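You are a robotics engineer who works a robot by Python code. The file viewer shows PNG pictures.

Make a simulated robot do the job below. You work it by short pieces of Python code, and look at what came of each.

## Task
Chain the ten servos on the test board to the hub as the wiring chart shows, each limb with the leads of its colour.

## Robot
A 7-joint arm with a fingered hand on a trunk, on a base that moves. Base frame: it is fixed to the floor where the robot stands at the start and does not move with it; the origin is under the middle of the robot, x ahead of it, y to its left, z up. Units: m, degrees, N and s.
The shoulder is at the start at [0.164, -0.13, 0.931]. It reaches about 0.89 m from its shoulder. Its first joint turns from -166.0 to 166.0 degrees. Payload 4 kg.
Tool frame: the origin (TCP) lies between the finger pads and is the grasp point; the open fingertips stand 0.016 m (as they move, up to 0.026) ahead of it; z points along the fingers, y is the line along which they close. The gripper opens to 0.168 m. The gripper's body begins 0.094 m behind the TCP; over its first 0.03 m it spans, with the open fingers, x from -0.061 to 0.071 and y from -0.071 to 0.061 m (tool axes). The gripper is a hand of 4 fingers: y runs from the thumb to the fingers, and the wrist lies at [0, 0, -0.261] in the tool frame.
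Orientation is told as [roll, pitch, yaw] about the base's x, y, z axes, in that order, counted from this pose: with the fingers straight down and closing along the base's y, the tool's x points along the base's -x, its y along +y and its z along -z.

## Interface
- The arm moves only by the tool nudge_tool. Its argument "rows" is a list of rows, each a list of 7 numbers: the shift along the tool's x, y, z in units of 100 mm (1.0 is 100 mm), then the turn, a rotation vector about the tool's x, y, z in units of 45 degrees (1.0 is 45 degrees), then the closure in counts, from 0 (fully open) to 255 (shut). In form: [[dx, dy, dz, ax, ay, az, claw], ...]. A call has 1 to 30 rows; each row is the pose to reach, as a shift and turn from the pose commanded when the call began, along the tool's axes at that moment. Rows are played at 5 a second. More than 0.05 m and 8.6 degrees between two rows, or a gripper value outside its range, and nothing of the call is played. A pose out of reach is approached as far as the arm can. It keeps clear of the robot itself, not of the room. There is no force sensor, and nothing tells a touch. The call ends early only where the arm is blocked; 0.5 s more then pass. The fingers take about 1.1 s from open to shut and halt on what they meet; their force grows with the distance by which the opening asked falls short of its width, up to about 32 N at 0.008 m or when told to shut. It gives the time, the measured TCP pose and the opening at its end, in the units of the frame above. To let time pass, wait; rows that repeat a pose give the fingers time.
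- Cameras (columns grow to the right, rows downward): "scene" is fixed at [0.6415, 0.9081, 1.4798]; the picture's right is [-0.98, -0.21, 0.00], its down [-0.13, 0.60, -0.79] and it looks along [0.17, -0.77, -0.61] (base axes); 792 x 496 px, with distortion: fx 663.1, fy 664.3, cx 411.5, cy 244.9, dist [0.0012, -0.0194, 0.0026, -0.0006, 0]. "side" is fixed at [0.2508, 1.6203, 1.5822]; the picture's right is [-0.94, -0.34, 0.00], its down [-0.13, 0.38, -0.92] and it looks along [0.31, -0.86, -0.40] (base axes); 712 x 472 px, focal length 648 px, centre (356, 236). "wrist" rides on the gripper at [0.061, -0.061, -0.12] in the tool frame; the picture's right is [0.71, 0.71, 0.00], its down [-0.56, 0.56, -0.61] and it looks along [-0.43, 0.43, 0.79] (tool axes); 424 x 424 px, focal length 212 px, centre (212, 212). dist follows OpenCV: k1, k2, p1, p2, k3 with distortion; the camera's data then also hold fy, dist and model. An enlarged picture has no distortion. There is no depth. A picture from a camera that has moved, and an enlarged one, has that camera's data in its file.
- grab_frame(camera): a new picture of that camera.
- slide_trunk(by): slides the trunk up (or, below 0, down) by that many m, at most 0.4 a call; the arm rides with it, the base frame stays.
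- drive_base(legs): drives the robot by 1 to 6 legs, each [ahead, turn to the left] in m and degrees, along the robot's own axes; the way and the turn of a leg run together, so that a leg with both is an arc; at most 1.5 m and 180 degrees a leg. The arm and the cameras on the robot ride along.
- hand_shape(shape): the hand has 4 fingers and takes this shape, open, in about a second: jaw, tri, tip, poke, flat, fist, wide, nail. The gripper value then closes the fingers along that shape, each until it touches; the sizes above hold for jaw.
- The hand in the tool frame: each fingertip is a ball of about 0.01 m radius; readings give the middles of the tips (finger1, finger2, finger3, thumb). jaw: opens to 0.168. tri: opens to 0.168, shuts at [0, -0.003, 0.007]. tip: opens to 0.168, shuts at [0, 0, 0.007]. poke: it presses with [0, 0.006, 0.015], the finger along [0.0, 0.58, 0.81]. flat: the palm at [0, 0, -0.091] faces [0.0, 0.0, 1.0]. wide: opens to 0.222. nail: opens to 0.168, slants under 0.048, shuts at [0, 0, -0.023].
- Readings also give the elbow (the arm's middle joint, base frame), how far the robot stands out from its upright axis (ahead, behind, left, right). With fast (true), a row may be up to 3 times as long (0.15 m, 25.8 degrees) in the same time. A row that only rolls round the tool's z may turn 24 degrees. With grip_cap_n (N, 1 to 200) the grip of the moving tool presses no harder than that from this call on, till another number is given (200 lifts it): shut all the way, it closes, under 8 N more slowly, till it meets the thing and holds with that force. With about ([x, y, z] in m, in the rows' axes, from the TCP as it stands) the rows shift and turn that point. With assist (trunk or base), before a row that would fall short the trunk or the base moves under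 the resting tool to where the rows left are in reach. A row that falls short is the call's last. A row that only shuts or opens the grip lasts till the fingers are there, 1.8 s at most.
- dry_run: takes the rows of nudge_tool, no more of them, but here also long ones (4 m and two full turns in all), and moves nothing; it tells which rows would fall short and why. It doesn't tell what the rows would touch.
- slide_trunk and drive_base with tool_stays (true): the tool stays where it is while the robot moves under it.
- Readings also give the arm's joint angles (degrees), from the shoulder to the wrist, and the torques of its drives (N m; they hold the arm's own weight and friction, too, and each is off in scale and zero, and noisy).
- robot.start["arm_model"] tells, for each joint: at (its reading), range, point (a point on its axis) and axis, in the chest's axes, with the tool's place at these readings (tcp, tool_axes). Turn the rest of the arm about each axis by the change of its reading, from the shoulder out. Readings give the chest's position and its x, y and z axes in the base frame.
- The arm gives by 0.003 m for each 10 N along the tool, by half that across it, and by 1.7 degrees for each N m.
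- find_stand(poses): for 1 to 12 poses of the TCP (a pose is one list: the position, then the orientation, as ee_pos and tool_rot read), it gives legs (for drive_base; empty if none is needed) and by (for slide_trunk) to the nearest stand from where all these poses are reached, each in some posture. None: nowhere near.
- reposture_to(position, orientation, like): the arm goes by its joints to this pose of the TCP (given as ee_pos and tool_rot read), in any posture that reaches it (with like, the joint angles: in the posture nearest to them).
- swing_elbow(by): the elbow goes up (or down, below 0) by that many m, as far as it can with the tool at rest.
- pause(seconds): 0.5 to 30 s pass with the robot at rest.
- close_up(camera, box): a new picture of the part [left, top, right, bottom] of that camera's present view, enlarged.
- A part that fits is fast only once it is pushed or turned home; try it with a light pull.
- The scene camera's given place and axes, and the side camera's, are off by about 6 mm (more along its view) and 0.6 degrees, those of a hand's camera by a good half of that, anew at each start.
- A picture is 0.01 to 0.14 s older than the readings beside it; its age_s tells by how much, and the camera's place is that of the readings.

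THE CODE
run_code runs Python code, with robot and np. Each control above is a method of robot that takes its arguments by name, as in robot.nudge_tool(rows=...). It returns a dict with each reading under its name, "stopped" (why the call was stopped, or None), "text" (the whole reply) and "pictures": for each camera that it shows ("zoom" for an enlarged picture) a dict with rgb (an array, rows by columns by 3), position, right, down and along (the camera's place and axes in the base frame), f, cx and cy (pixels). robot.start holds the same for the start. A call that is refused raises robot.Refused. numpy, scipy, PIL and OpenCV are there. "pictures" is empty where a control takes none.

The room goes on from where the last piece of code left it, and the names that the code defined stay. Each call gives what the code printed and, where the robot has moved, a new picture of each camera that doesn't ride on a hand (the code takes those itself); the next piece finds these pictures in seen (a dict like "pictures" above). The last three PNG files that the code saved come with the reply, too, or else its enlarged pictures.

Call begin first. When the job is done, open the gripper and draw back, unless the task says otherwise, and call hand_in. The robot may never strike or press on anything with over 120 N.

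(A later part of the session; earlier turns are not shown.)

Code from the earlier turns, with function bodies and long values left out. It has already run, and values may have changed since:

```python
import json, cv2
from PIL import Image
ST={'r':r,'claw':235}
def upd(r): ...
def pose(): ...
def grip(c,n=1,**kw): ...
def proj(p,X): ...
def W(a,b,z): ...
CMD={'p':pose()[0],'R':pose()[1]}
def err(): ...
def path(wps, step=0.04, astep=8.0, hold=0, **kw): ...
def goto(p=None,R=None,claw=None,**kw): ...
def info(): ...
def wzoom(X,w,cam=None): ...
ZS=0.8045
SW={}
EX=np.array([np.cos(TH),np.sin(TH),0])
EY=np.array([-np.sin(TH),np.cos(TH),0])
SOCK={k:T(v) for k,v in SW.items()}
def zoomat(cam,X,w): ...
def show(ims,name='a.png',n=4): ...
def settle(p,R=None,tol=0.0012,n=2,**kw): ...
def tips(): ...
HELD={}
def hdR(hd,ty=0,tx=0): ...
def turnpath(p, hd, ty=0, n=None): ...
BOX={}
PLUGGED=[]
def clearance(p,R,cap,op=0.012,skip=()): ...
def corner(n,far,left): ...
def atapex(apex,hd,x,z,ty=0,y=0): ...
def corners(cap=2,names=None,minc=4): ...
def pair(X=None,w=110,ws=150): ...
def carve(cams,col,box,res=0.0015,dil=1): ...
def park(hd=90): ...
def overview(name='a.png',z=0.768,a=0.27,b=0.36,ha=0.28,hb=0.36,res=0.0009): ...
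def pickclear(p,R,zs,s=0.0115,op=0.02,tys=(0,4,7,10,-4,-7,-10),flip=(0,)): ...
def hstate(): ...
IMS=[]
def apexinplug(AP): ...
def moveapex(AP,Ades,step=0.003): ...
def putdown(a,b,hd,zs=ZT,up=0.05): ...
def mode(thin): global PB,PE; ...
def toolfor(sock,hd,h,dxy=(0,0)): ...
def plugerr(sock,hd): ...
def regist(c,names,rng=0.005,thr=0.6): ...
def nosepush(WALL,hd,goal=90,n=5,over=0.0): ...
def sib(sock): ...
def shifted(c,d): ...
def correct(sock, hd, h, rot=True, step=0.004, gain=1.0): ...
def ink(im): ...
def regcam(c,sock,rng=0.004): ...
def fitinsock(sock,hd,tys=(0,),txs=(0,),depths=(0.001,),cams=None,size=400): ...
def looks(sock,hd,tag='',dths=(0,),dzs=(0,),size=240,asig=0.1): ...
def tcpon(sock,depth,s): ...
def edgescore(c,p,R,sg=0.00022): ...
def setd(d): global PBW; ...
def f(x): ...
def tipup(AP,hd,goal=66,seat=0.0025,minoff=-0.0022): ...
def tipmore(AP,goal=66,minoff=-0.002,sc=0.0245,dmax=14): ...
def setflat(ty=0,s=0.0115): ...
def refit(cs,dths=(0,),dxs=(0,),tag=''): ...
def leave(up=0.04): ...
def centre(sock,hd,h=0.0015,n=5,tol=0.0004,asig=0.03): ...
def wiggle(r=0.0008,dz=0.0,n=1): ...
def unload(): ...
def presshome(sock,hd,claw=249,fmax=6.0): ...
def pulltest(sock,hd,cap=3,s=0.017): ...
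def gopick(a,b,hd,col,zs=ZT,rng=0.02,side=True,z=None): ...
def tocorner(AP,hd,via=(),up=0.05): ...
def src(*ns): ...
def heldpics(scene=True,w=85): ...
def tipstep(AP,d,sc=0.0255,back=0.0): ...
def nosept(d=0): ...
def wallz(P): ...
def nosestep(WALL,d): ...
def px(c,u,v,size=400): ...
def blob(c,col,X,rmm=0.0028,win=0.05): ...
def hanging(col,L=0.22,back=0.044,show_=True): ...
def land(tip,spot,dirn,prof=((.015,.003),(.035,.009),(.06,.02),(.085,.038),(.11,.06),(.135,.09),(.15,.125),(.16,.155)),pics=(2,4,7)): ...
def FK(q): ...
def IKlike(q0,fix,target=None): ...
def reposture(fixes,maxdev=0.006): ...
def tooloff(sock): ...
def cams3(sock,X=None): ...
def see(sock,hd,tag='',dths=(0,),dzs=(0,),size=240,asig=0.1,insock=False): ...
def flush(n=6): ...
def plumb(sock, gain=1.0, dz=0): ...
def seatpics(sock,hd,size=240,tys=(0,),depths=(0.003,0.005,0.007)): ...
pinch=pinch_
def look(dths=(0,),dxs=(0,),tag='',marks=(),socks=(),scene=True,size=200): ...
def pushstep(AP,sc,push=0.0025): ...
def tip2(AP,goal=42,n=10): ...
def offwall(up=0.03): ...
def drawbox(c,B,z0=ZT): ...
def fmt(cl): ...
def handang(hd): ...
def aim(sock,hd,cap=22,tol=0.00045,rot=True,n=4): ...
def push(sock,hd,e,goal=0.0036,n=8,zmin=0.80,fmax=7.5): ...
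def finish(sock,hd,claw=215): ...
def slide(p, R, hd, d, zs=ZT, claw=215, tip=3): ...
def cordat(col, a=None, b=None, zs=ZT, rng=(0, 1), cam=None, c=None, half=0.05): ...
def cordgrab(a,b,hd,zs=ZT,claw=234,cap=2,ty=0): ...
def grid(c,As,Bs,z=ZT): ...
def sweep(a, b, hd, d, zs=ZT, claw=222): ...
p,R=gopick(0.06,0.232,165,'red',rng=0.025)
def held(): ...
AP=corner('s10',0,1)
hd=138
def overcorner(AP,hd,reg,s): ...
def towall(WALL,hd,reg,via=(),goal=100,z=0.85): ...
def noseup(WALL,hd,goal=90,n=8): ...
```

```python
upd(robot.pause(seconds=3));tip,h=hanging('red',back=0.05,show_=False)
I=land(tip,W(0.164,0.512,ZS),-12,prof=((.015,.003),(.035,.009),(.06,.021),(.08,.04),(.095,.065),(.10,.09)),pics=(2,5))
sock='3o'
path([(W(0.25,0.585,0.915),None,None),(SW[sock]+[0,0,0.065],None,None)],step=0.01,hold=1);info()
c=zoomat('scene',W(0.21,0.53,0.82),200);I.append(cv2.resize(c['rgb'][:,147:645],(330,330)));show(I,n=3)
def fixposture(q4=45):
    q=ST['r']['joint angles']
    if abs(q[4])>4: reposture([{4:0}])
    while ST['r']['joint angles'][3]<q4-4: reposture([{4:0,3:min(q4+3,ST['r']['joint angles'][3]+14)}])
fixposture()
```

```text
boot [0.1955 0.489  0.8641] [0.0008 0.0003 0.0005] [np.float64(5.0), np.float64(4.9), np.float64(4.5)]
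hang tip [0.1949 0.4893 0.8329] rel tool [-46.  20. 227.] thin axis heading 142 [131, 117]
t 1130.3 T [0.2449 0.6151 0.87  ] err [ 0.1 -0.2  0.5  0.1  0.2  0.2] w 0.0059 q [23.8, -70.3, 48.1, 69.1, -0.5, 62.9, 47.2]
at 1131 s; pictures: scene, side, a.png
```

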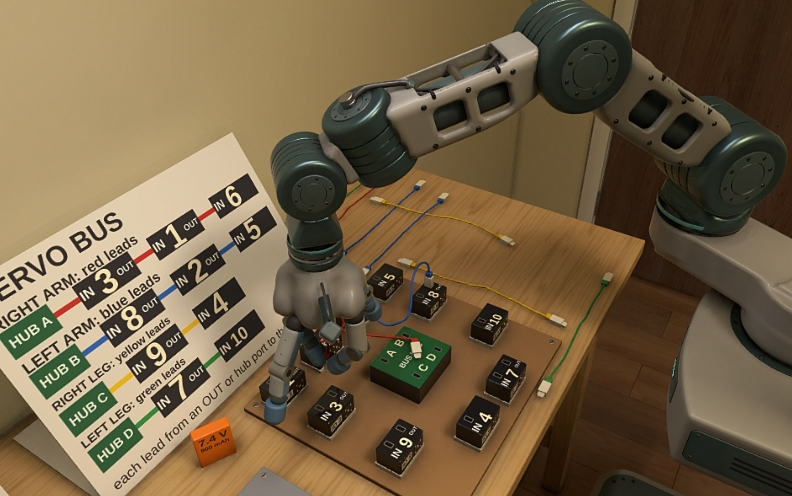

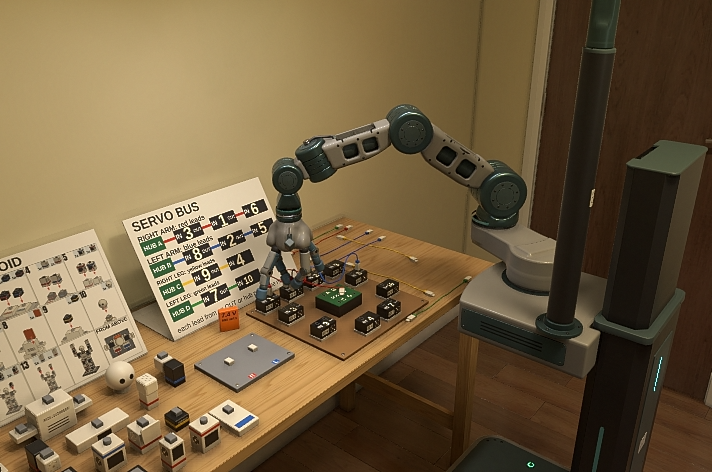

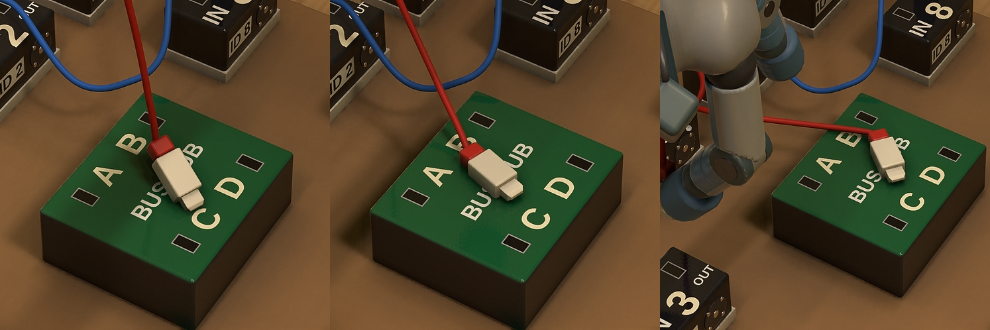

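```python
try:
    e,a=see(sock,90,'over',dths=(0,-8,-16),dzs=(0,0.002),size=200);e,a=aim(sock,90)
finally: flush(7)
info()
```

```text
over tip [-0.8  0.2 38.5] ang [3.1 4.5 2.8] | piv 86 s 14.5 off 0.3 [46, 61, 72] errz 0.5 w 5.9 
10mm tip [-0.5  0.8 11. ] ang [3.7 5.1 4.8] | piv 85 s 14.6 off 0.6 [46, 70, 67] errz 1.0 w 7.8 
4mm tip [-0.8  0.4  3.7] ang [1.4 1.6 1.3] | piv 83 s 14.2 off 0.2 [46, 43, 65] errz 0.8 w 7.8 
ctr tip [-0.2 -0.5  1.9] ang [1.4 1.2 1.3] | piv 84 s 14.3 off 0.2 [49, 43, 62] errz -0.5 w 7.8 
ctr tip [-0.9  0.7  1.8] ang [1.4 1.2 1. ] | piv 84 s 13.6 off -0.2 [46, 45, 66] errz -0.2 w 7.8 
ctr tip [0.8 0.5 1.2] ang [0.1 1.1 1. ] | piv 84 s 13.0 off -0.6 [48, 41, 66] errz 0.4 w 6.9 
ctr tip [0.5 0.6 1.4] ang [-0.4  1.4  1. ] | piv 84 s 12.8 off -0.8 [52, 45, 52] errz 0.1 w 6.9 
hand [-3.7 -5.1 -4.8] clear at 4 mm deep {'rear': (22.9, 'hub'), 'pinch': (5.0, 's3')}
t 1139.3 T [0.245  0.6163 0.8316] err [-0.3  0.5  0.1 -0.1  0.2 -0. ] w 0.0069 q [23.8, -75.5, 54.6, 67.4, 11.7, 58.7, 37.2]
at 1139 s; pictures: scene, side, a.png
```

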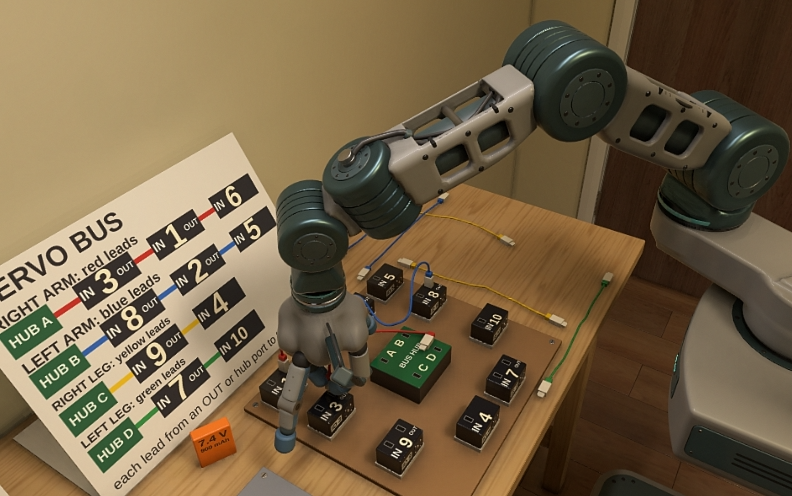

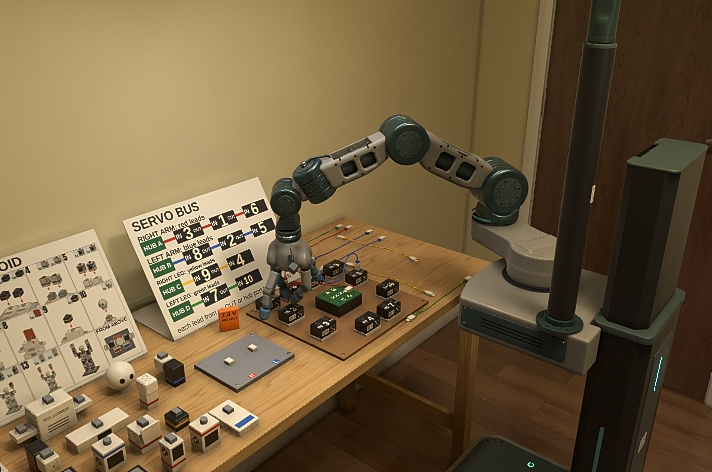

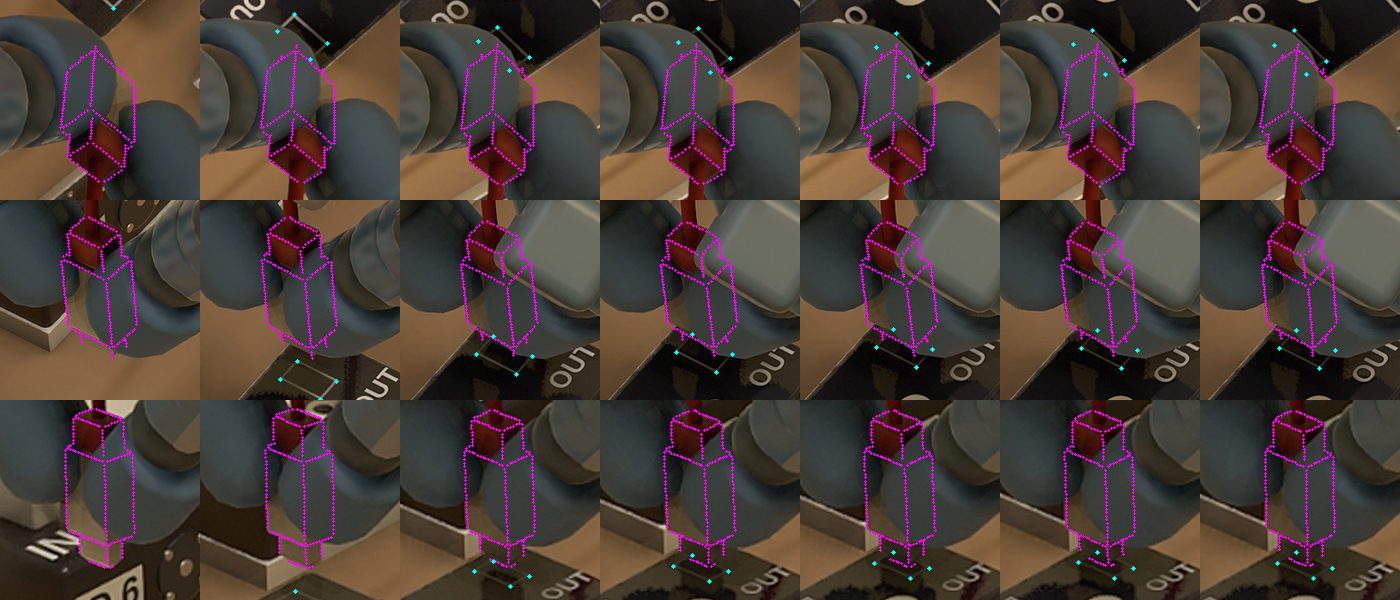

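```python
def plugin(sock,hd,e,**kw):
    try:
        e,a=push(sock,hd,e,**kw)
        if e[2]<-0.0033:
            keep=IMS[-2:];IMS.clear();finish(sock,hd);IMS[:]=keep+[IMS[0],IMS[-1]]
    finally: flush(8)
    return e
e=plugin(sock,90,e,n=10)
```

```text
push tip [ 1.5 -0.4  1.1] ang [-2.1  2.5 -0.4] | piv 83 s 14.0 off 0.3 [43, 46, 71] errz 1.7 w 6.9 
push tip [0.5 0.6 0.6] ang [-2.   2.7  0.8] | piv 82 s 13.9 off 0.3 [53, 55, 69] errz 5.1 w 7.0 
push tip [0.2 0.8 0.9] ang [-2.2  3.8  0.7] | piv 81 s 13.6 off -0.1 [50, 47, 69] errz 6.3 w 7.3 
push tip [ 1.3 -0.3  0.8] ang [-4.5  2.1 -1. ] | piv 83 s 12.7 off 0.1 [52, 48, 71] errz 6.0 w 8.6 
push tip [ 1.4 -0.2  0.4] ang [-6.5  1.7 -1.7] | piv 84 s 11.5 off -0.4 [51, 45, 63] errz 6.7 w 8.9 
push tip [ 0.9 -0.   0.7] ang [-7.   0.5 -1.7] | piv 85 s 12.8 off 0.4 [54, 44, 60] errz 7.4 w 8.4 
push tip [ 1.3 -0.1 -0.4] ang [-8.6  0.3 -2. ] | piv 86 s 12.3 off 0.3 [44, 46, 55] errz 8.2 w 8.4 
z 0.8287 w 8.4 side x 96 z 5.4 | f2 [0.2 9.4 3.3] th [ 0.  -8.9  4.6]
at 1154 s; pictures: scene, side, a.png
```

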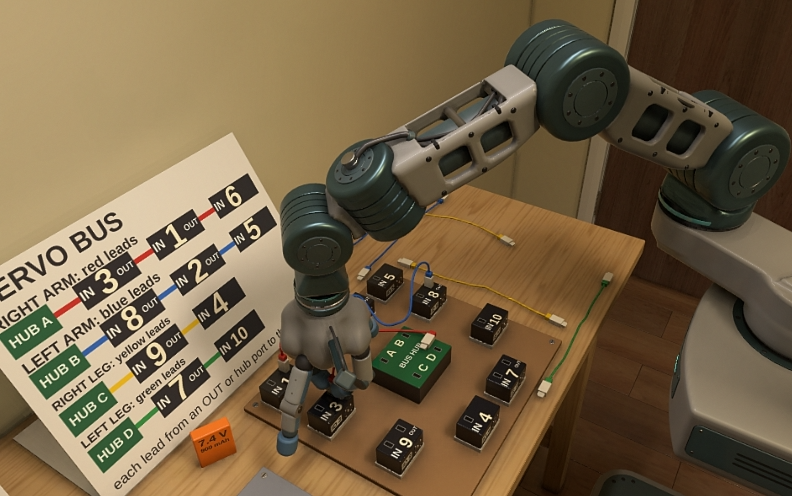

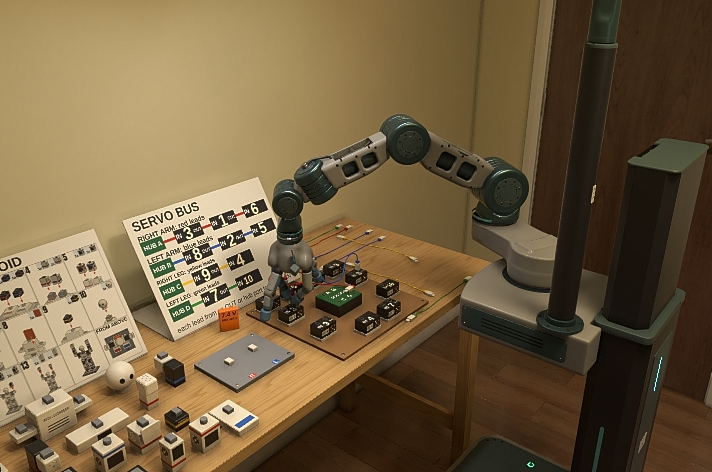

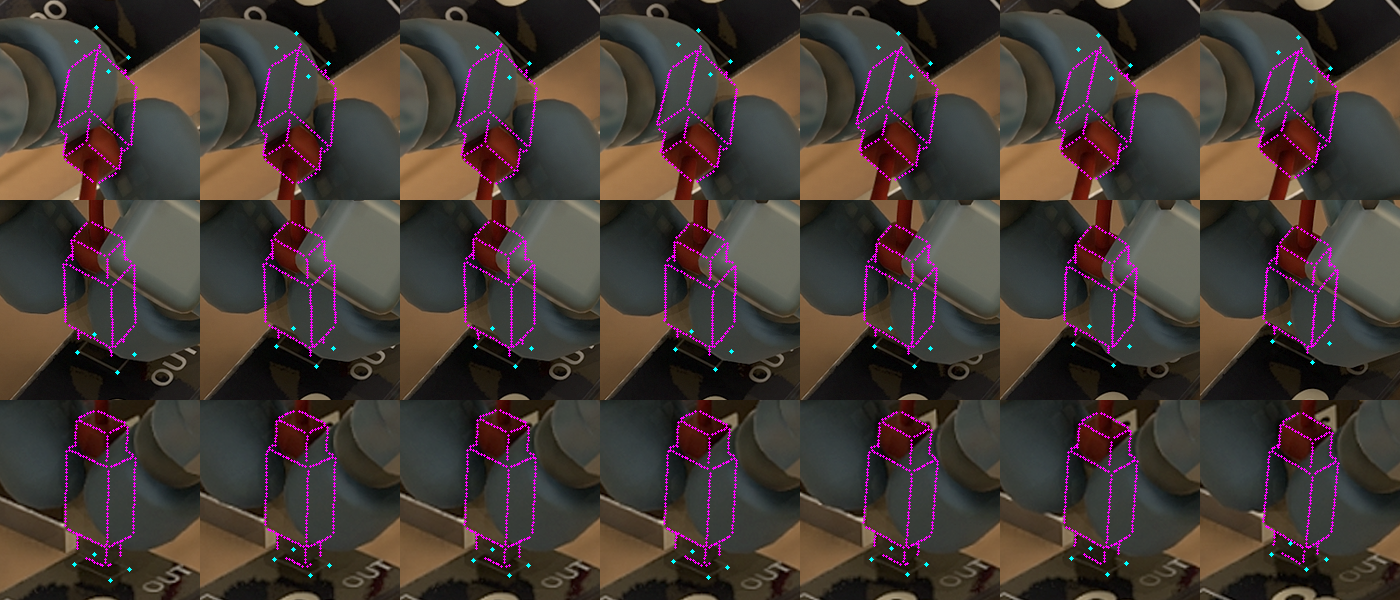

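```python
def push(sock,hd,e,goal=0.0036,n=12,zmin=0.80,fmax=7.5):
    state='air'
    for i in range(n):
        ez=err()[2]
        if state=='air':
            goto(CMD['p']-(e[0]*EX+e[1]*EY)*0.8,step=0.001,hold=1);wiggle(0.0006,max(e[2],0)+0.0022);state='down';tag='down'
        elif e[2]>-0.0005 and ez>2.6:
            # on the rim: lift off and start again
            goto(CMD['p']+[0,0,ez/1000+0.002],step=0.002);goto(CMD['p']-(e[0]*EX+e[1]*EY)*0.8,hold=2);state='air';tag='lift'
        else:
            if e[2]<-0.0005:
                p=HELD['pt']+HELD['Rt']@HELD['p'];R=HELD['Rt']@HELD['R'];G=p-R[:,2]*hstate()[1]*0.5
                goto(CMD['p']+np.clip((SW[sock]-G)*[1,1,0]*0.5,-0.0008,0.0008))
            wiggle(0.0008,0.002 if ez<3 else 0.0012);tag='push'
        e,a=see(sock,hd,tag,dzs=(0,0.0015),insock=(state!='air'),asig=0.05,size=200)
        if e[2]<-goal or hstate()[1]<0.0072 or err()[2]>fmax or pose()[0][2]<zmin: break
    print('z %.4f'%pose()[0][2],tips());return e,a
goto(CMD['p']+[0,0,0.012],step=0.003,hold=2)
e,a=see(sock,90,'lifted',dths=(0,4),size=200)
correct(sock,90,0.002,rot=True,gain=0.9);e,a=see(sock,90,'ctr',asig=0.05,size=200);print(handang(90))
e=plugin(sock,90,e,n=10)
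```

```text
lifted tip [-1.8 -2.3  2.1] ang [-4.3 -0.5 -2.9] | piv 86 s 13.5 off 0.3 [48, 34, 70] errz -0.2 w 7.4 
ctr tip [-1.5  0.9  2.8] ang [2.6 2.2 0.6] | piv 83 s 13.8 off -0.1 [55, 38, 63] errz -0.2 w 7.4 
[ 0.7 -4.5 -2.1]
down tip [-0.3  1.1 -0.1] ang [2.8 2.7 1.4] | piv 83 s 12.8 off -0.2 [51, 37, 64] errz 1.3 w 7.4 
push tip [-0.4  1.1 -0.6] ang [3.3 4.5 2.2] | piv 81 s 12.8 off -0.2 [51, 43, 74] errz 3.0 w 7.4 
push tip [-0.8  1.2 -0.7] ang [3.3 3.6 2.8] | piv 82 s 12.4 off -0.3 [59, 42, 74] errz 3.7 w 7.4 
push tip [-1.4  1.4 -0.6] ang [3.2 1.8 3.1] | piv 84 s 11.7 off -0.6 [59, 40, 75] errz 5.4 w 7.5 
push tip [-1.7  1.2 -2.3] ang [6.6 1.7 3. ] | piv 83 s 11.5 off -0.8 [62, 41, 63] errz 4.2 w 7.5 
push tip [-1.9  1.4 -2.9] ang [6.7 2.9 2.5] | piv 82 s 11.7 off -0.8 [58, 39, 64] errz 5.9 w 8.1 
push tip [-2.1  1.5 -4.8] ang [9.1 5.7 2.5] | piv 79 s 12.2 off -0.1 [49, 44, 68] errz 3.2 w 8.2 
z 0.8226 w 8.2 side x 96 z 5.4 | f2 [-0.6 10.2  4.9] th [ 0.4 -9.5  4.6]
insock tip [-0.5  0.6 -5.6] ang [ 4.6  5.  -0.8] | piv 80 s 24.7 off 0.2 y -0.0 [109, 102, 117]
w 3.3 side x 124 z -12.5 | f2 [-0.3 12.3  5.8] th [  0.  -10.4   7. ]
insock tip [-0.5  0.5 -5.9] ang [4.7 4.6 1.2] | piv 85 s 41.9 off 0.9 y -0.5 [78, 84, 86]
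   z 0.8481 errz 1.5 w 3.0 side x 124 z -12.5 | f2 [ 0.  11.7  6. ] th [  0.  -10.4   7. ] [-19.93, -5.13]
   z 0.8460 errz 1.4 w 4.7 side x 124 z -12.5 | f2 [ 0.  11.7  6. ] th [ -0.5 -10.9   5.8] [-19.63, -5.25]
   z 0.8441 errz 1.5 w 3.4 side x 124 z -12.5 | f2 [ 0.4 12.4  6.1] th [ -0.2 -10.6   6.9] [-18.76, -4.66]
   z 0.8423 errz 1.7 w 3.8 side x 124 z -12.5 | f2 [ 0.4 12.4  6.1] th [  0.2 -12.    6.9] [-17.78, -4.13]
   z 0.8406 errz 2.0 w 6.0 side x 124 z -12.5 | f2 [ 0.2 12.9  6.5] th [  0.2 -12.    6.9] [-17.33, -4.28]
   z 0.8379 errz 1.3 w 5.6 side x 119 z -7.9 | f2 [ 0.2 12.9  6.5] th [  0.2 -12.    6.9] [-17.24, -4.09]
   z 0.8356 errz 1.0 w 6.1 side x 119 z -7.9 | f2 [ 0.2 12.9  6.5] th [  0.2 -12.    6.9] [-17.42, -4.22]
   z 0.8346 errz 2.0 w 6.2 side x 119 z -7.9 | f2 [ 0.2 12.9  6.5] th [  0.3 -11.9   6.4] [-16.8, -3.3]
   z 0.8359 errz 5.3 w 6.7 side x 119 z -7.9 | f2 [ 0.2 12.9  6.5] th [  0.3 -11.9   6.4] [-15.27, -2.96]
insock tip [-0.4  0.4 -6.4] ang [ 3.9  3.9 -0.8] | piv 86 s 25.3 off -0.7 y -0.0 [73, 69, 79]
insock tip [-0.3  0.4 -6.5] ang [ 3.5  3.5 -0.4] | piv 87 s 32.1 off -0.1 y -0.5 [116, 120, 117]
DEPTH 6.5
Traceback (most recent call last):
  File "code168", line 21, in <module>
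    e=plugin(sock,90,e,n=10)
  File "code167", line 6, in plugin
    finally: flush(8)
             ~~~~~^^^
  File "code136", line 33, in flush
    k=max(len(i) for i in I);show([i[min(j,len(i)-1)] for j in range(k) for i in I],n=len(I))
                             ~~~~^^^^^^^^^^^^^^^^^^^^^^^^^^^^^^^^^^^^^^^^^^^^^^^^^^^^^^^^^^^^
  File "code16", line 101, in show
    Image.fromarray(np.vstack([np.hstack(ims[i:i+n]) for i in range(0,len(ims),n)])).save(name)
                               ~~~~~~~~~^^^^^^^^^^^^
ValueError: all the input array dimensions except for the concatenation axis must match exactly, but along dimension 0, the array at index 0 has size 200 and the array at index 2 has size 240
at 1187 s; pictures: scene, side, 2558_zoom.png, 2559_zoom.png, 2560_zoom.png
```

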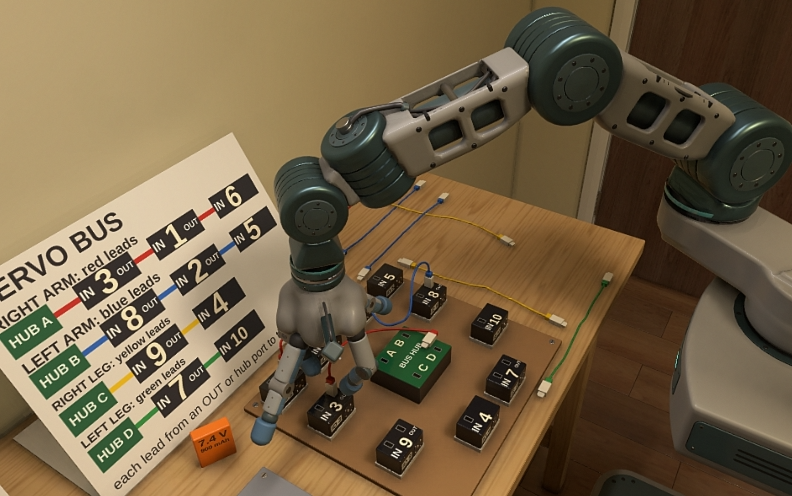

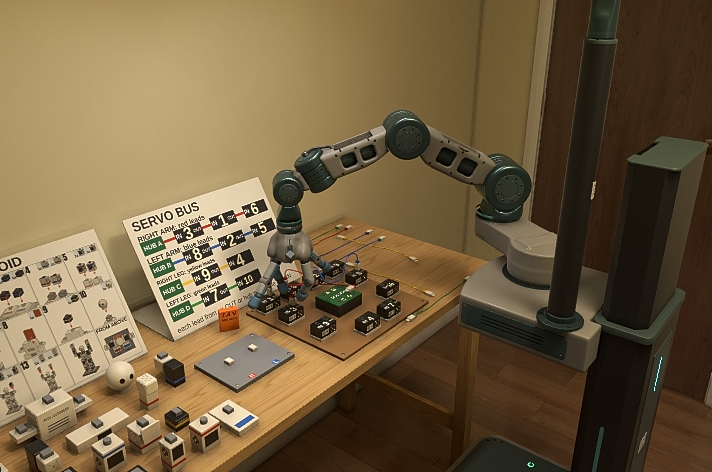

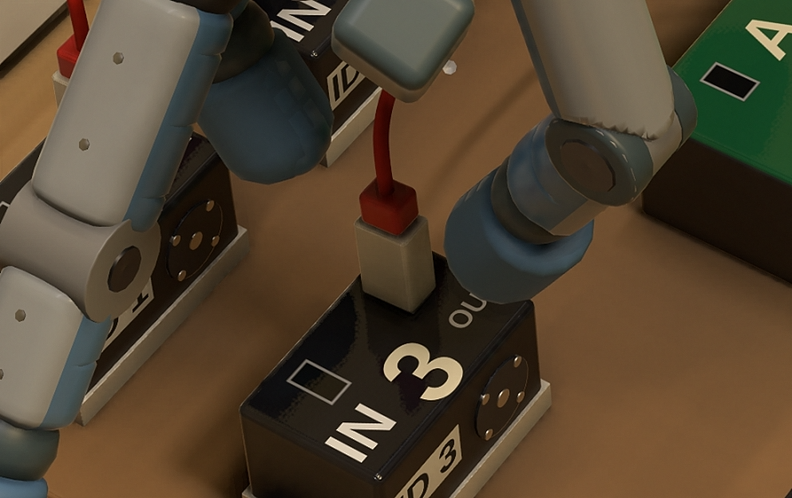

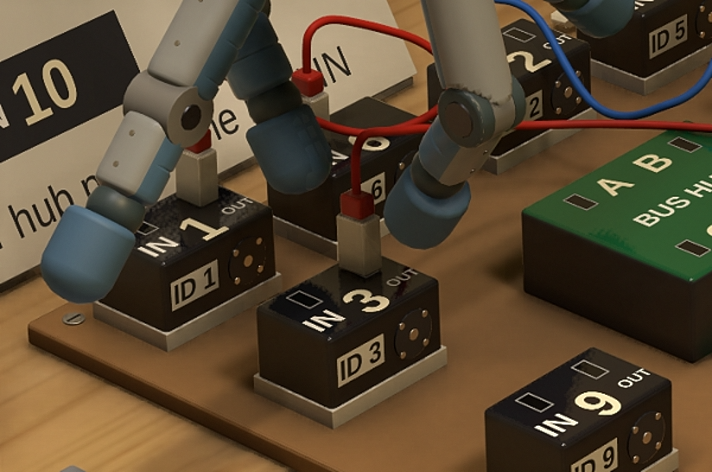

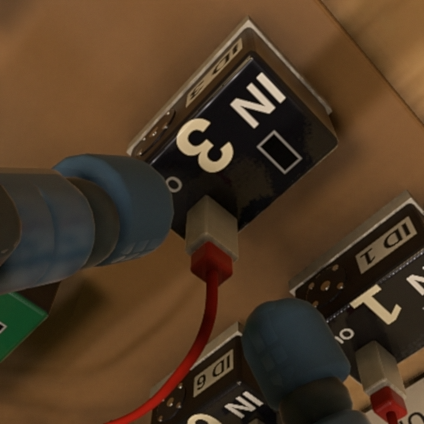

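```python
def flush(n=6,size=200):
    I=IMS[-n:];IMS.clear()
    if I:
        k=max(len(i) for i in I);show([cv2.resize(i[min(j,len(i)-1)],(size,size),interpolation=cv2.INTER_AREA) for j in range(k) for i in I],n=len(I))
def presshome(sock,hd,claw=255,fmax=5.5,cap=3,opn=212):
    p,R,dep=seatpics(sock,hd)
    top=p-R[:,2]*0.0275
    settle(top+[0,0,0.0175],hdR(hd),tol=0.001,step=0.008)
    grip(claw,3,grip_cap_n=cap)
    p,R,dep=seatpics(sock,hd,depths=(dep,))
    d=(SW[sock]+p-R[:,2]*0.0275)/2-HELD['pt'];goto(CMD['p']+d*[1,1,0],hold=1)
    t0=ST['r']['joint torques'][2];log=[]
    for i in range(9):
        goto(CMD['p']-[0,0,0.004 if i==0 else 0.002],step=0.002,hold=1);ez=err()[2]
        log.append('%.4f/%.1f/%.1f'%(pose()[0][2],ez,ST['r']['joint torques'][2]-t0))
        if ez>fmax: break
    print('   press z/errz/dT',' '.join(log),'w %.1f'%(ST['r']['grip_width']*1000))
    goto(CMD['p']+[0,0,max(ez,0)/1000],step=0.005);grip(opn,1,grip_cap_n=1);goto(CMD['p']+[0,0,0.005],hold=1)
    return seatpics(sock,hd,depths=(0.005,0.007))[2]
IMS.clear()
try: print(presshome(sock,90))
finally: flush(3,300)
```

```text
insock tip [-0.4  0.4 -6.2] ang [ 3.3  3.5 -0.5] | piv 87 s 31.8 off -0.2 y -0.3 [113, 124, 123]
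insock tip [-0.3  0.1 -6.4] ang [2.8 0.5 1.1] | piv 89 s 42.5 off -2.2 y -0.7 [78, 88, 108]
   press z/errz/dT 0.8487/2.6/1.6 0.8482/4.1/3.0 0.8476/5.5/4.8 0.8474/7.3/6.7 w 0.0
insock tip [-0.2  0.1 -6.4] ang [-0.6 -3.3  0.2] | piv 93 s 44.6 off -3.0 y -0.0 [99, 105, 110]
0.006436536053150532
at 1198 s; pictures: scene, side, a.png
```

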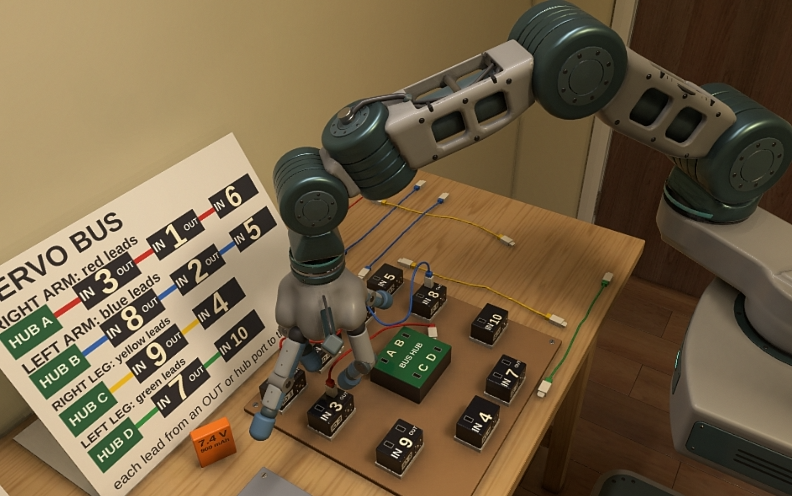

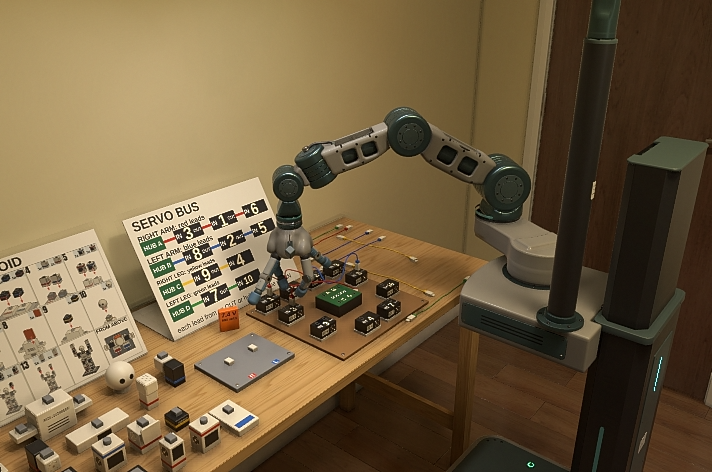

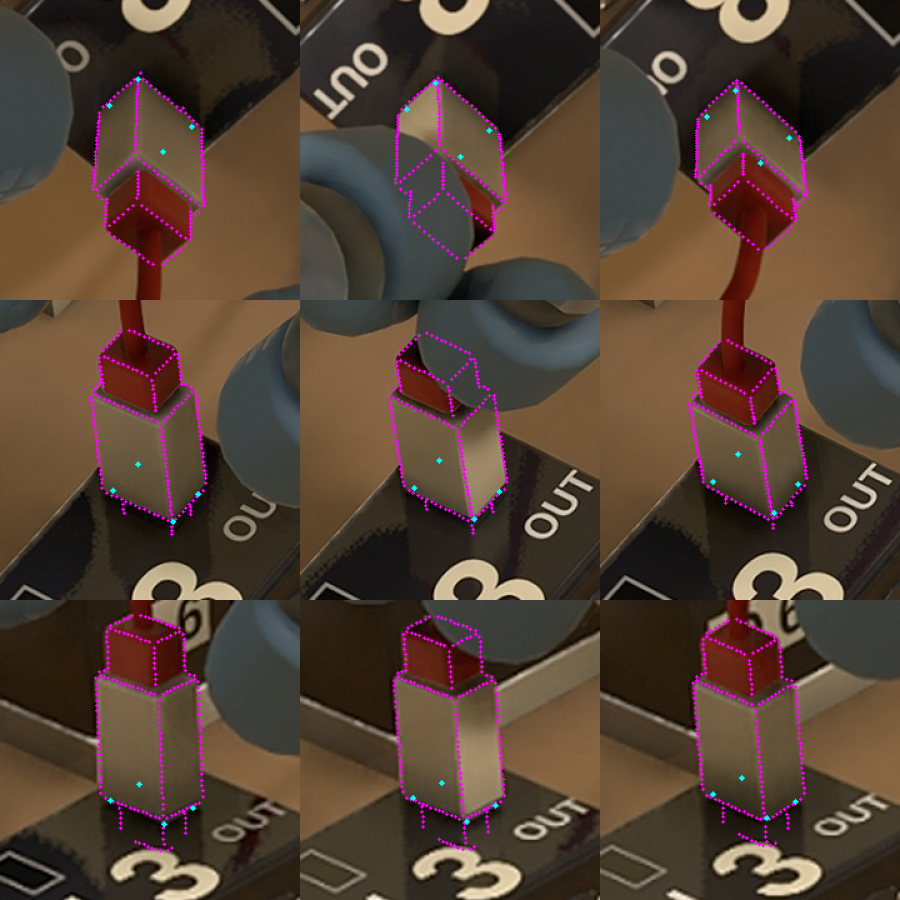

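```python
PLUGGED.append('3o') if '3o' not in PLUGGED else None
goto(CMD['p']+[0,0,0.07],step=0.012,claw=200,hold=1)
path(turnpath(W(0.17,0.47,0.90),90),hold=1)
X=W(0.18,0.47,0.81)
show([cv2.resize(i,(450,450)) for i in pair(X,w=150,ws=170)]+[cv2.resize(zoomat('side',X,110)['rgb'][:,120:592],(450,450))],n=3)
```

```text
at 1201 s; pictures: scene, side, a.png
```

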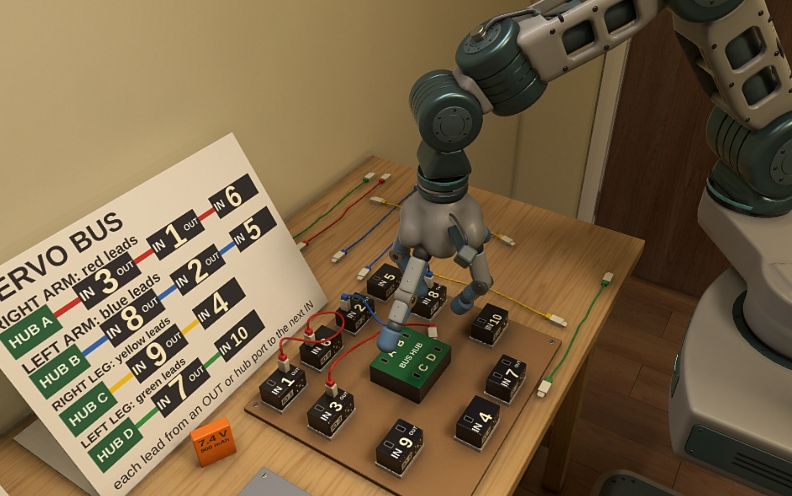

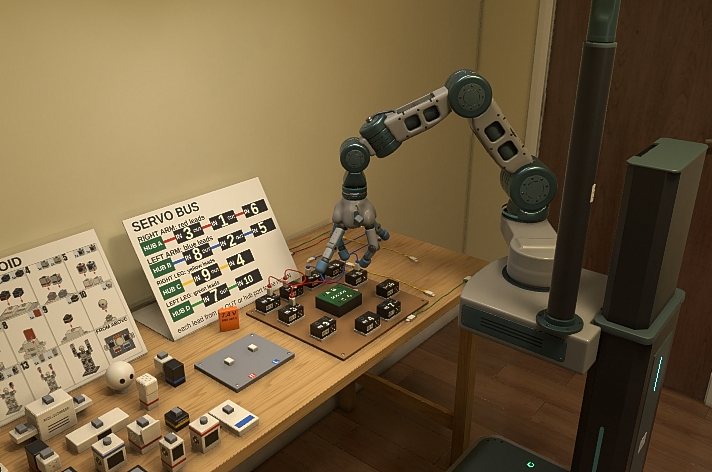

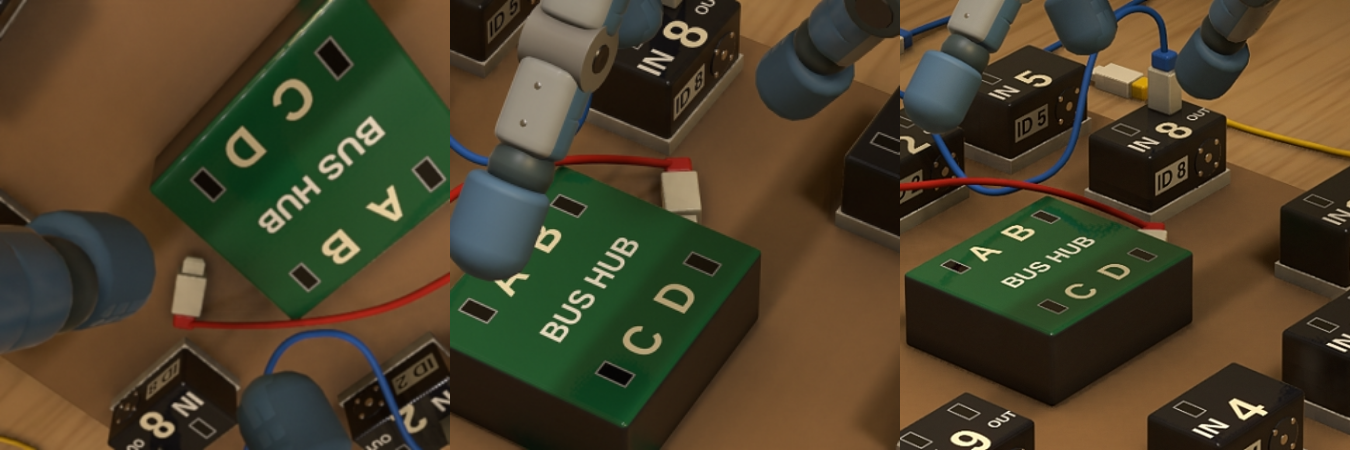

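```python
path(turnpath(W(0.15,0.50,0.95),90),hold=1)
X=W(0.235,0.52,0.82);cs=[zoomat('scene',X,220),zoomat('side',X,160),wzoom(X,280)]
P=carve(cs,'red',(0.18,0.30,0.41,0.63,0.77,0.88),res=0.0015,dil=1);print(len(P))
def chain(P,start,step=0.01,n=30,r=0.006):
    pts=[P[np.linalg.norm(P-start,axis=1).argmin()]];d=None
    for i in range(n):
        D=np.linalg.norm(P-pts[-1],axis=1);m=(D>step*0.8)&(D<step*1.4)
        if d is not None: m&=((P-pts[-1])@d>0.55*D)
        if not m.any():
            m=(D>step)&(D<step*3.5)&((P-pts[-1])@d>0.85*D) if d is not None else m
            if not m.any(): break
        Q=P[m];c=Q[((Q-pts[-1])@d/D[m]).argmax()] if d is not None else Q[Q[:,2].argmax()];c=Q[np.linalg.norm(Q-c,axis=1)<r].mean(0)
        d=(c-pts[-1])/np.linalg.norm(c-pts[-1]);pts.append(c)
    return np.array(pts)
C=chain(P,SOCK['3o']+[0,0,0.032]);L=np.r_[0,np.cumsum(np.linalg.norm(np.diff(C,axis=0),axis=1))]
print(np.round(np.c_[C,L],3))
def drawpts(c,C):
    im=c['rgb'].copy()
    for u,v in proj(c,np.array([W(*x) for x in C])): cv2.circle(im,(int(u),int(v)),3,(0,255,255),-1)
    return cv2.resize(im,(int(im.shape[1]*424/im.shape[0]),424))
Image.fromarray(np.hstack([drawpts(c,C) for c in cs])).save('a.png')
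```

```text
3942
[[0.245 0.617 0.836 0.   ]
 [0.236 0.617 0.833 0.009]]
at 1202 s; pictures: scene, side, a.png
```

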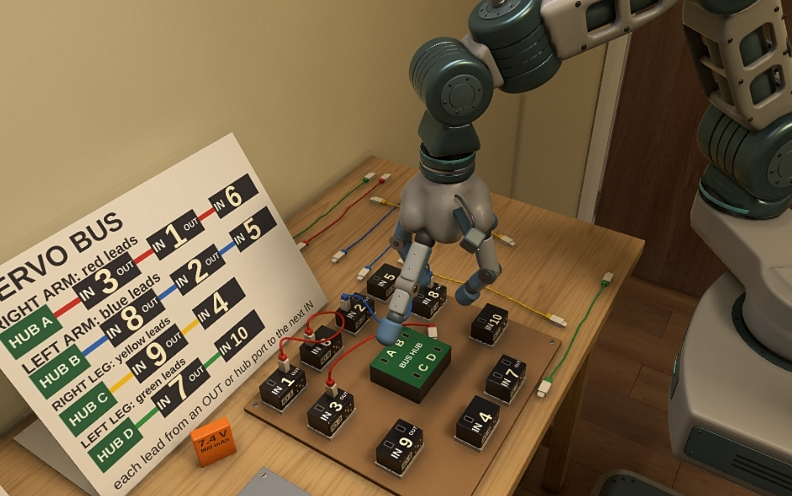

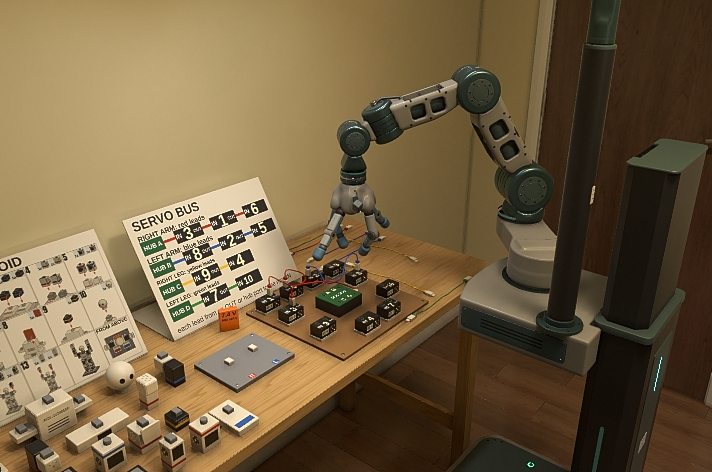

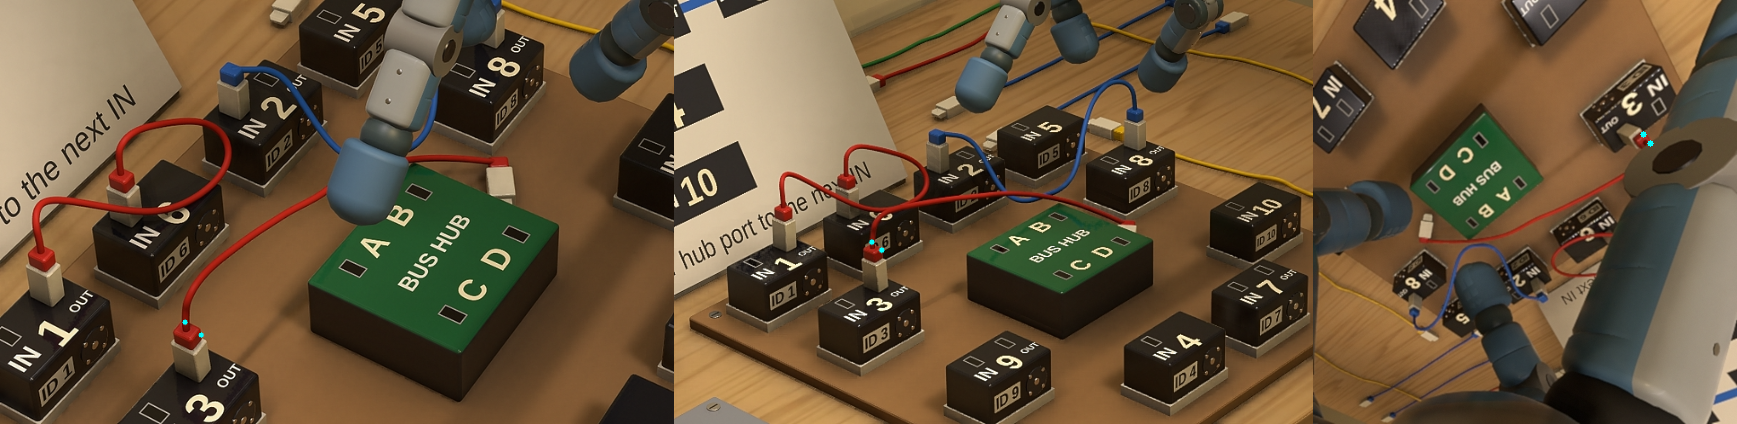

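```python
path(turnpath(W(0.09,0.42,0.96),120),hold=1)
X=W(0.235,0.52,0.82);cs=[zoomat('scene',X,220),zoomat('side',X,160),wzoom(X,260)]
P=carve(cs,'red',(0.19,0.29,0.41,0.62,0.77,0.88),res=0.001,dil=1);print(len(P))
C=[]
for b in np.arange(0.42,0.615,0.015):
    Q=P[np.abs(P[:,1]-b)<0.002]
    if len(Q): C.append(np.median(Q,0));print(np.round(C[-1],4),np.round(Q.std(0)*1000,1),len(Q))
Image.fromarray(np.hstack([drawpts(c,C) for c in cs])).save('a.png')
```

```text
7793
[0.214 0.42  0.78 ] [3.8 0.8 2.2] 224
[0.221 0.435 0.791] [2.8 0.8 1.9] 150
[0.227 0.45  0.801] [3.1 0.8 2.2] 180
[0.233 0.465 0.809] [2.9 0.8 2.2] 155
[0.238 0.48  0.816] [3.1 0.8 2.4] 170
[0.242 0.495 0.821] [3.3 0.8 2.5] 174
[0.242 0.51  0.826] [3.7 0.8 3.3] 203
[0.241 0.525 0.831] [8.2 0.8 3.6] 226
[0.252 0.539 0.829] [1.  0.  0.5] 5
at 1204 s; pictures: scene, side, a.png
```

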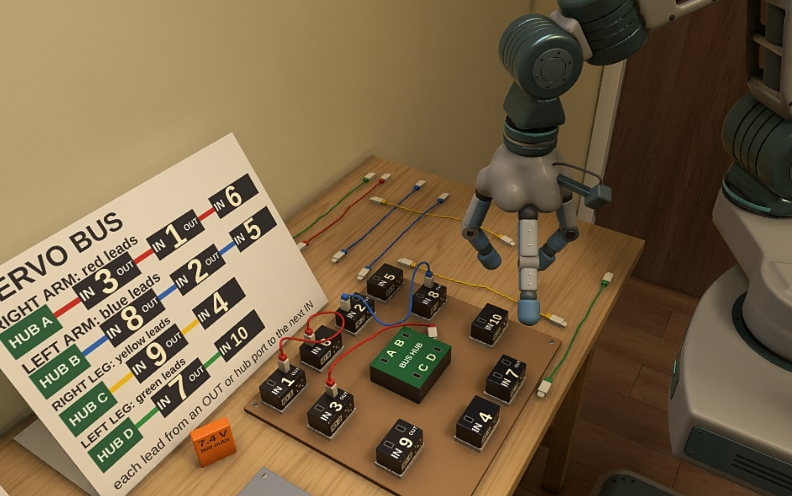

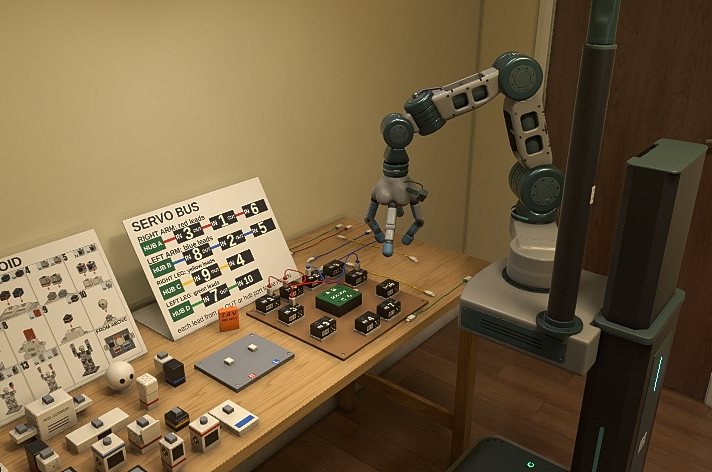

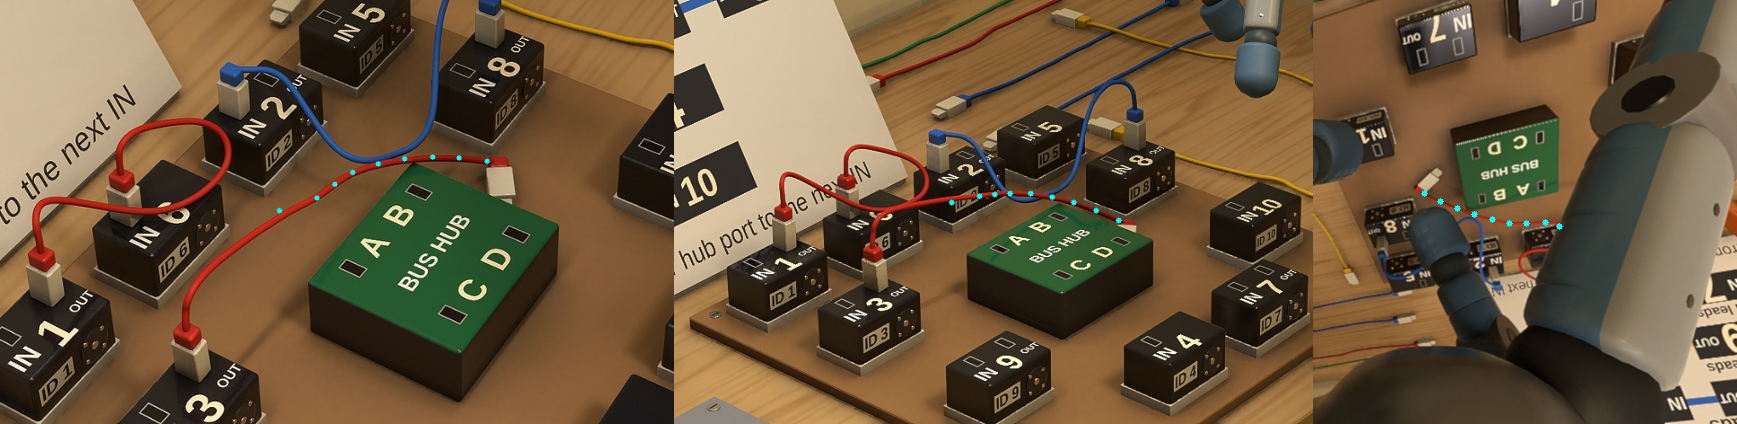

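```python
def airgrab(G,hd,claw=218,cap=3,ty=0):
    Rg=hdR(hd,ty);P0=G-Rg@[0,0,0.0065];print(fmt(clearance(P0,Rg,3,0.02)))
    path(turnpath(P0+[0,0,0.075],hd),hold=1)
    settle(P0+[0,0,0.03],Rg,claw=claw,tol=0.0015,step=0.012,grip_cap_n=2);settle(P0,Rg,step=0.006,tol=0.0012)
    grip(255,3,grip_cap_n=2);grip(255,2,grip_cap_n=cap);print(tips())
airgrab(W(0.2395,0.486,0.8175),250)
I=pair(w=140,ws=200)
path([(W(0.237,0.495,0.86),None,None),(W(0.232,0.515,0.905),None,None),(W(0.228,0.522,0.925),None,None)],step=0.01,hold=3)
X=W(0.22,0.49,0.87);I+=[cv2.resize(zoomat('scene',X,240)['rgb'][:,147:645],(320,320)),cv2.resize(zoomat('side',X,170)['rgb'][:,120:592],(320,320))]
show(I,n=4);info()
```

```text
{'rear': (21.5, 'plug3o'), 'pinch': (4.0, 'hub'), 'front': (17.3, 's8')}
w 0.0 side x 112 z -3.9 | f2 [-0.1  8.8  9.2] th [  0.1 -10.1   8.7]
t 1217.2 T [0.2276 0.5209 0.9262] err [-0.4 -1.1  1.2  0.   0.  -0. ] w 0.0 q [39.5, -80.8, 36.5, 80.5, -0.2, 63.0, -118.3]
at 1218 s; pictures: scene, side, a.png
```

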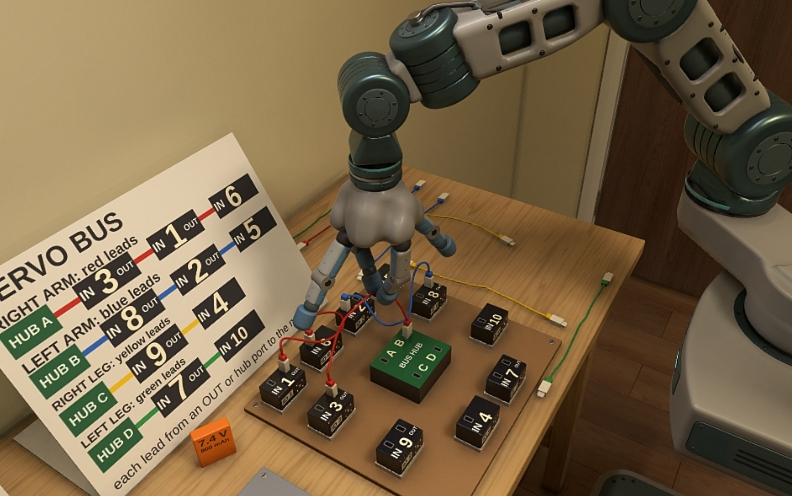

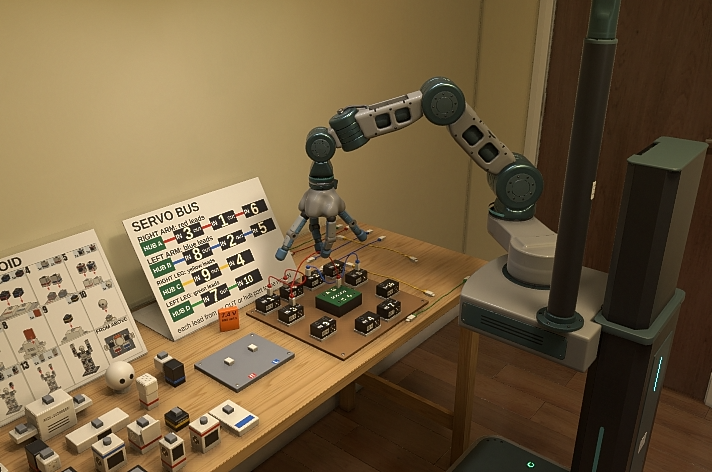

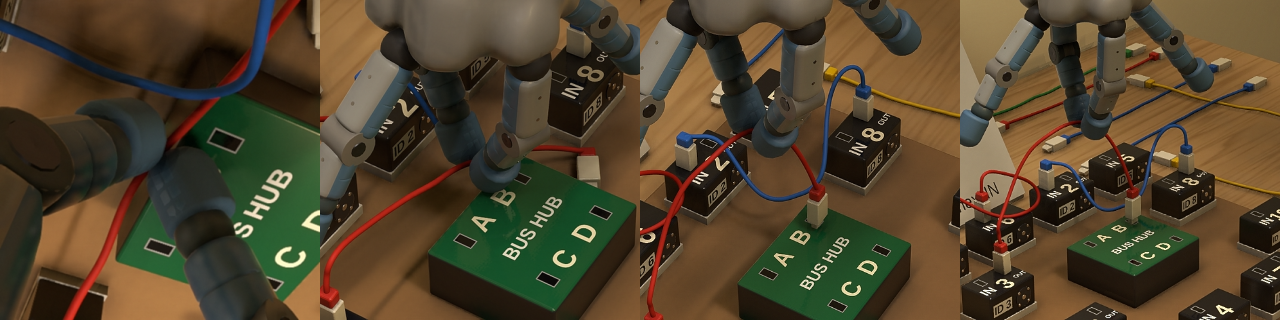

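```python
def around(sock,ang,r,z): return W(SOCK[sock][0]+r*np.cos(np.radians(ang)),SOCK[sock][1]+r*np.sin(np.radians(ang)),z)
wps=[(around('3o',an,0.098,0.926),hdR(an-8),None) for an in range(245,139,-15)];ST['hd']=132
path(wps,step=0.01,astep=5,hold=4)
I=[];
def snap2(X,w=240):
    return [cv2.resize(zoomat('scene',X,w)['rgb'][:,147:645],(320,320)),cv2.resize(zoomat('side',X,w*0.7)['rgb'][:,120:592],(320,320))]
I+=snap2(around('3o',140,0.14,0.85))
goto(around('3o',140,0.135,0.885),step=0.008,hold=3);I+=snap2(around('3o',140,0.16,0.82))
show(I,n=4);info()
```

```text
t 1225.9 T [0.141  0.7012 0.8866] err [-0.4 -0.8  1.6  0.2  0.   0. ] w 0.0 q [19.2, -81.2, 46.9, 70.0, -0.1, 63.3, 20.5]
at 1226 s; pictures: scene, side, a.png
```

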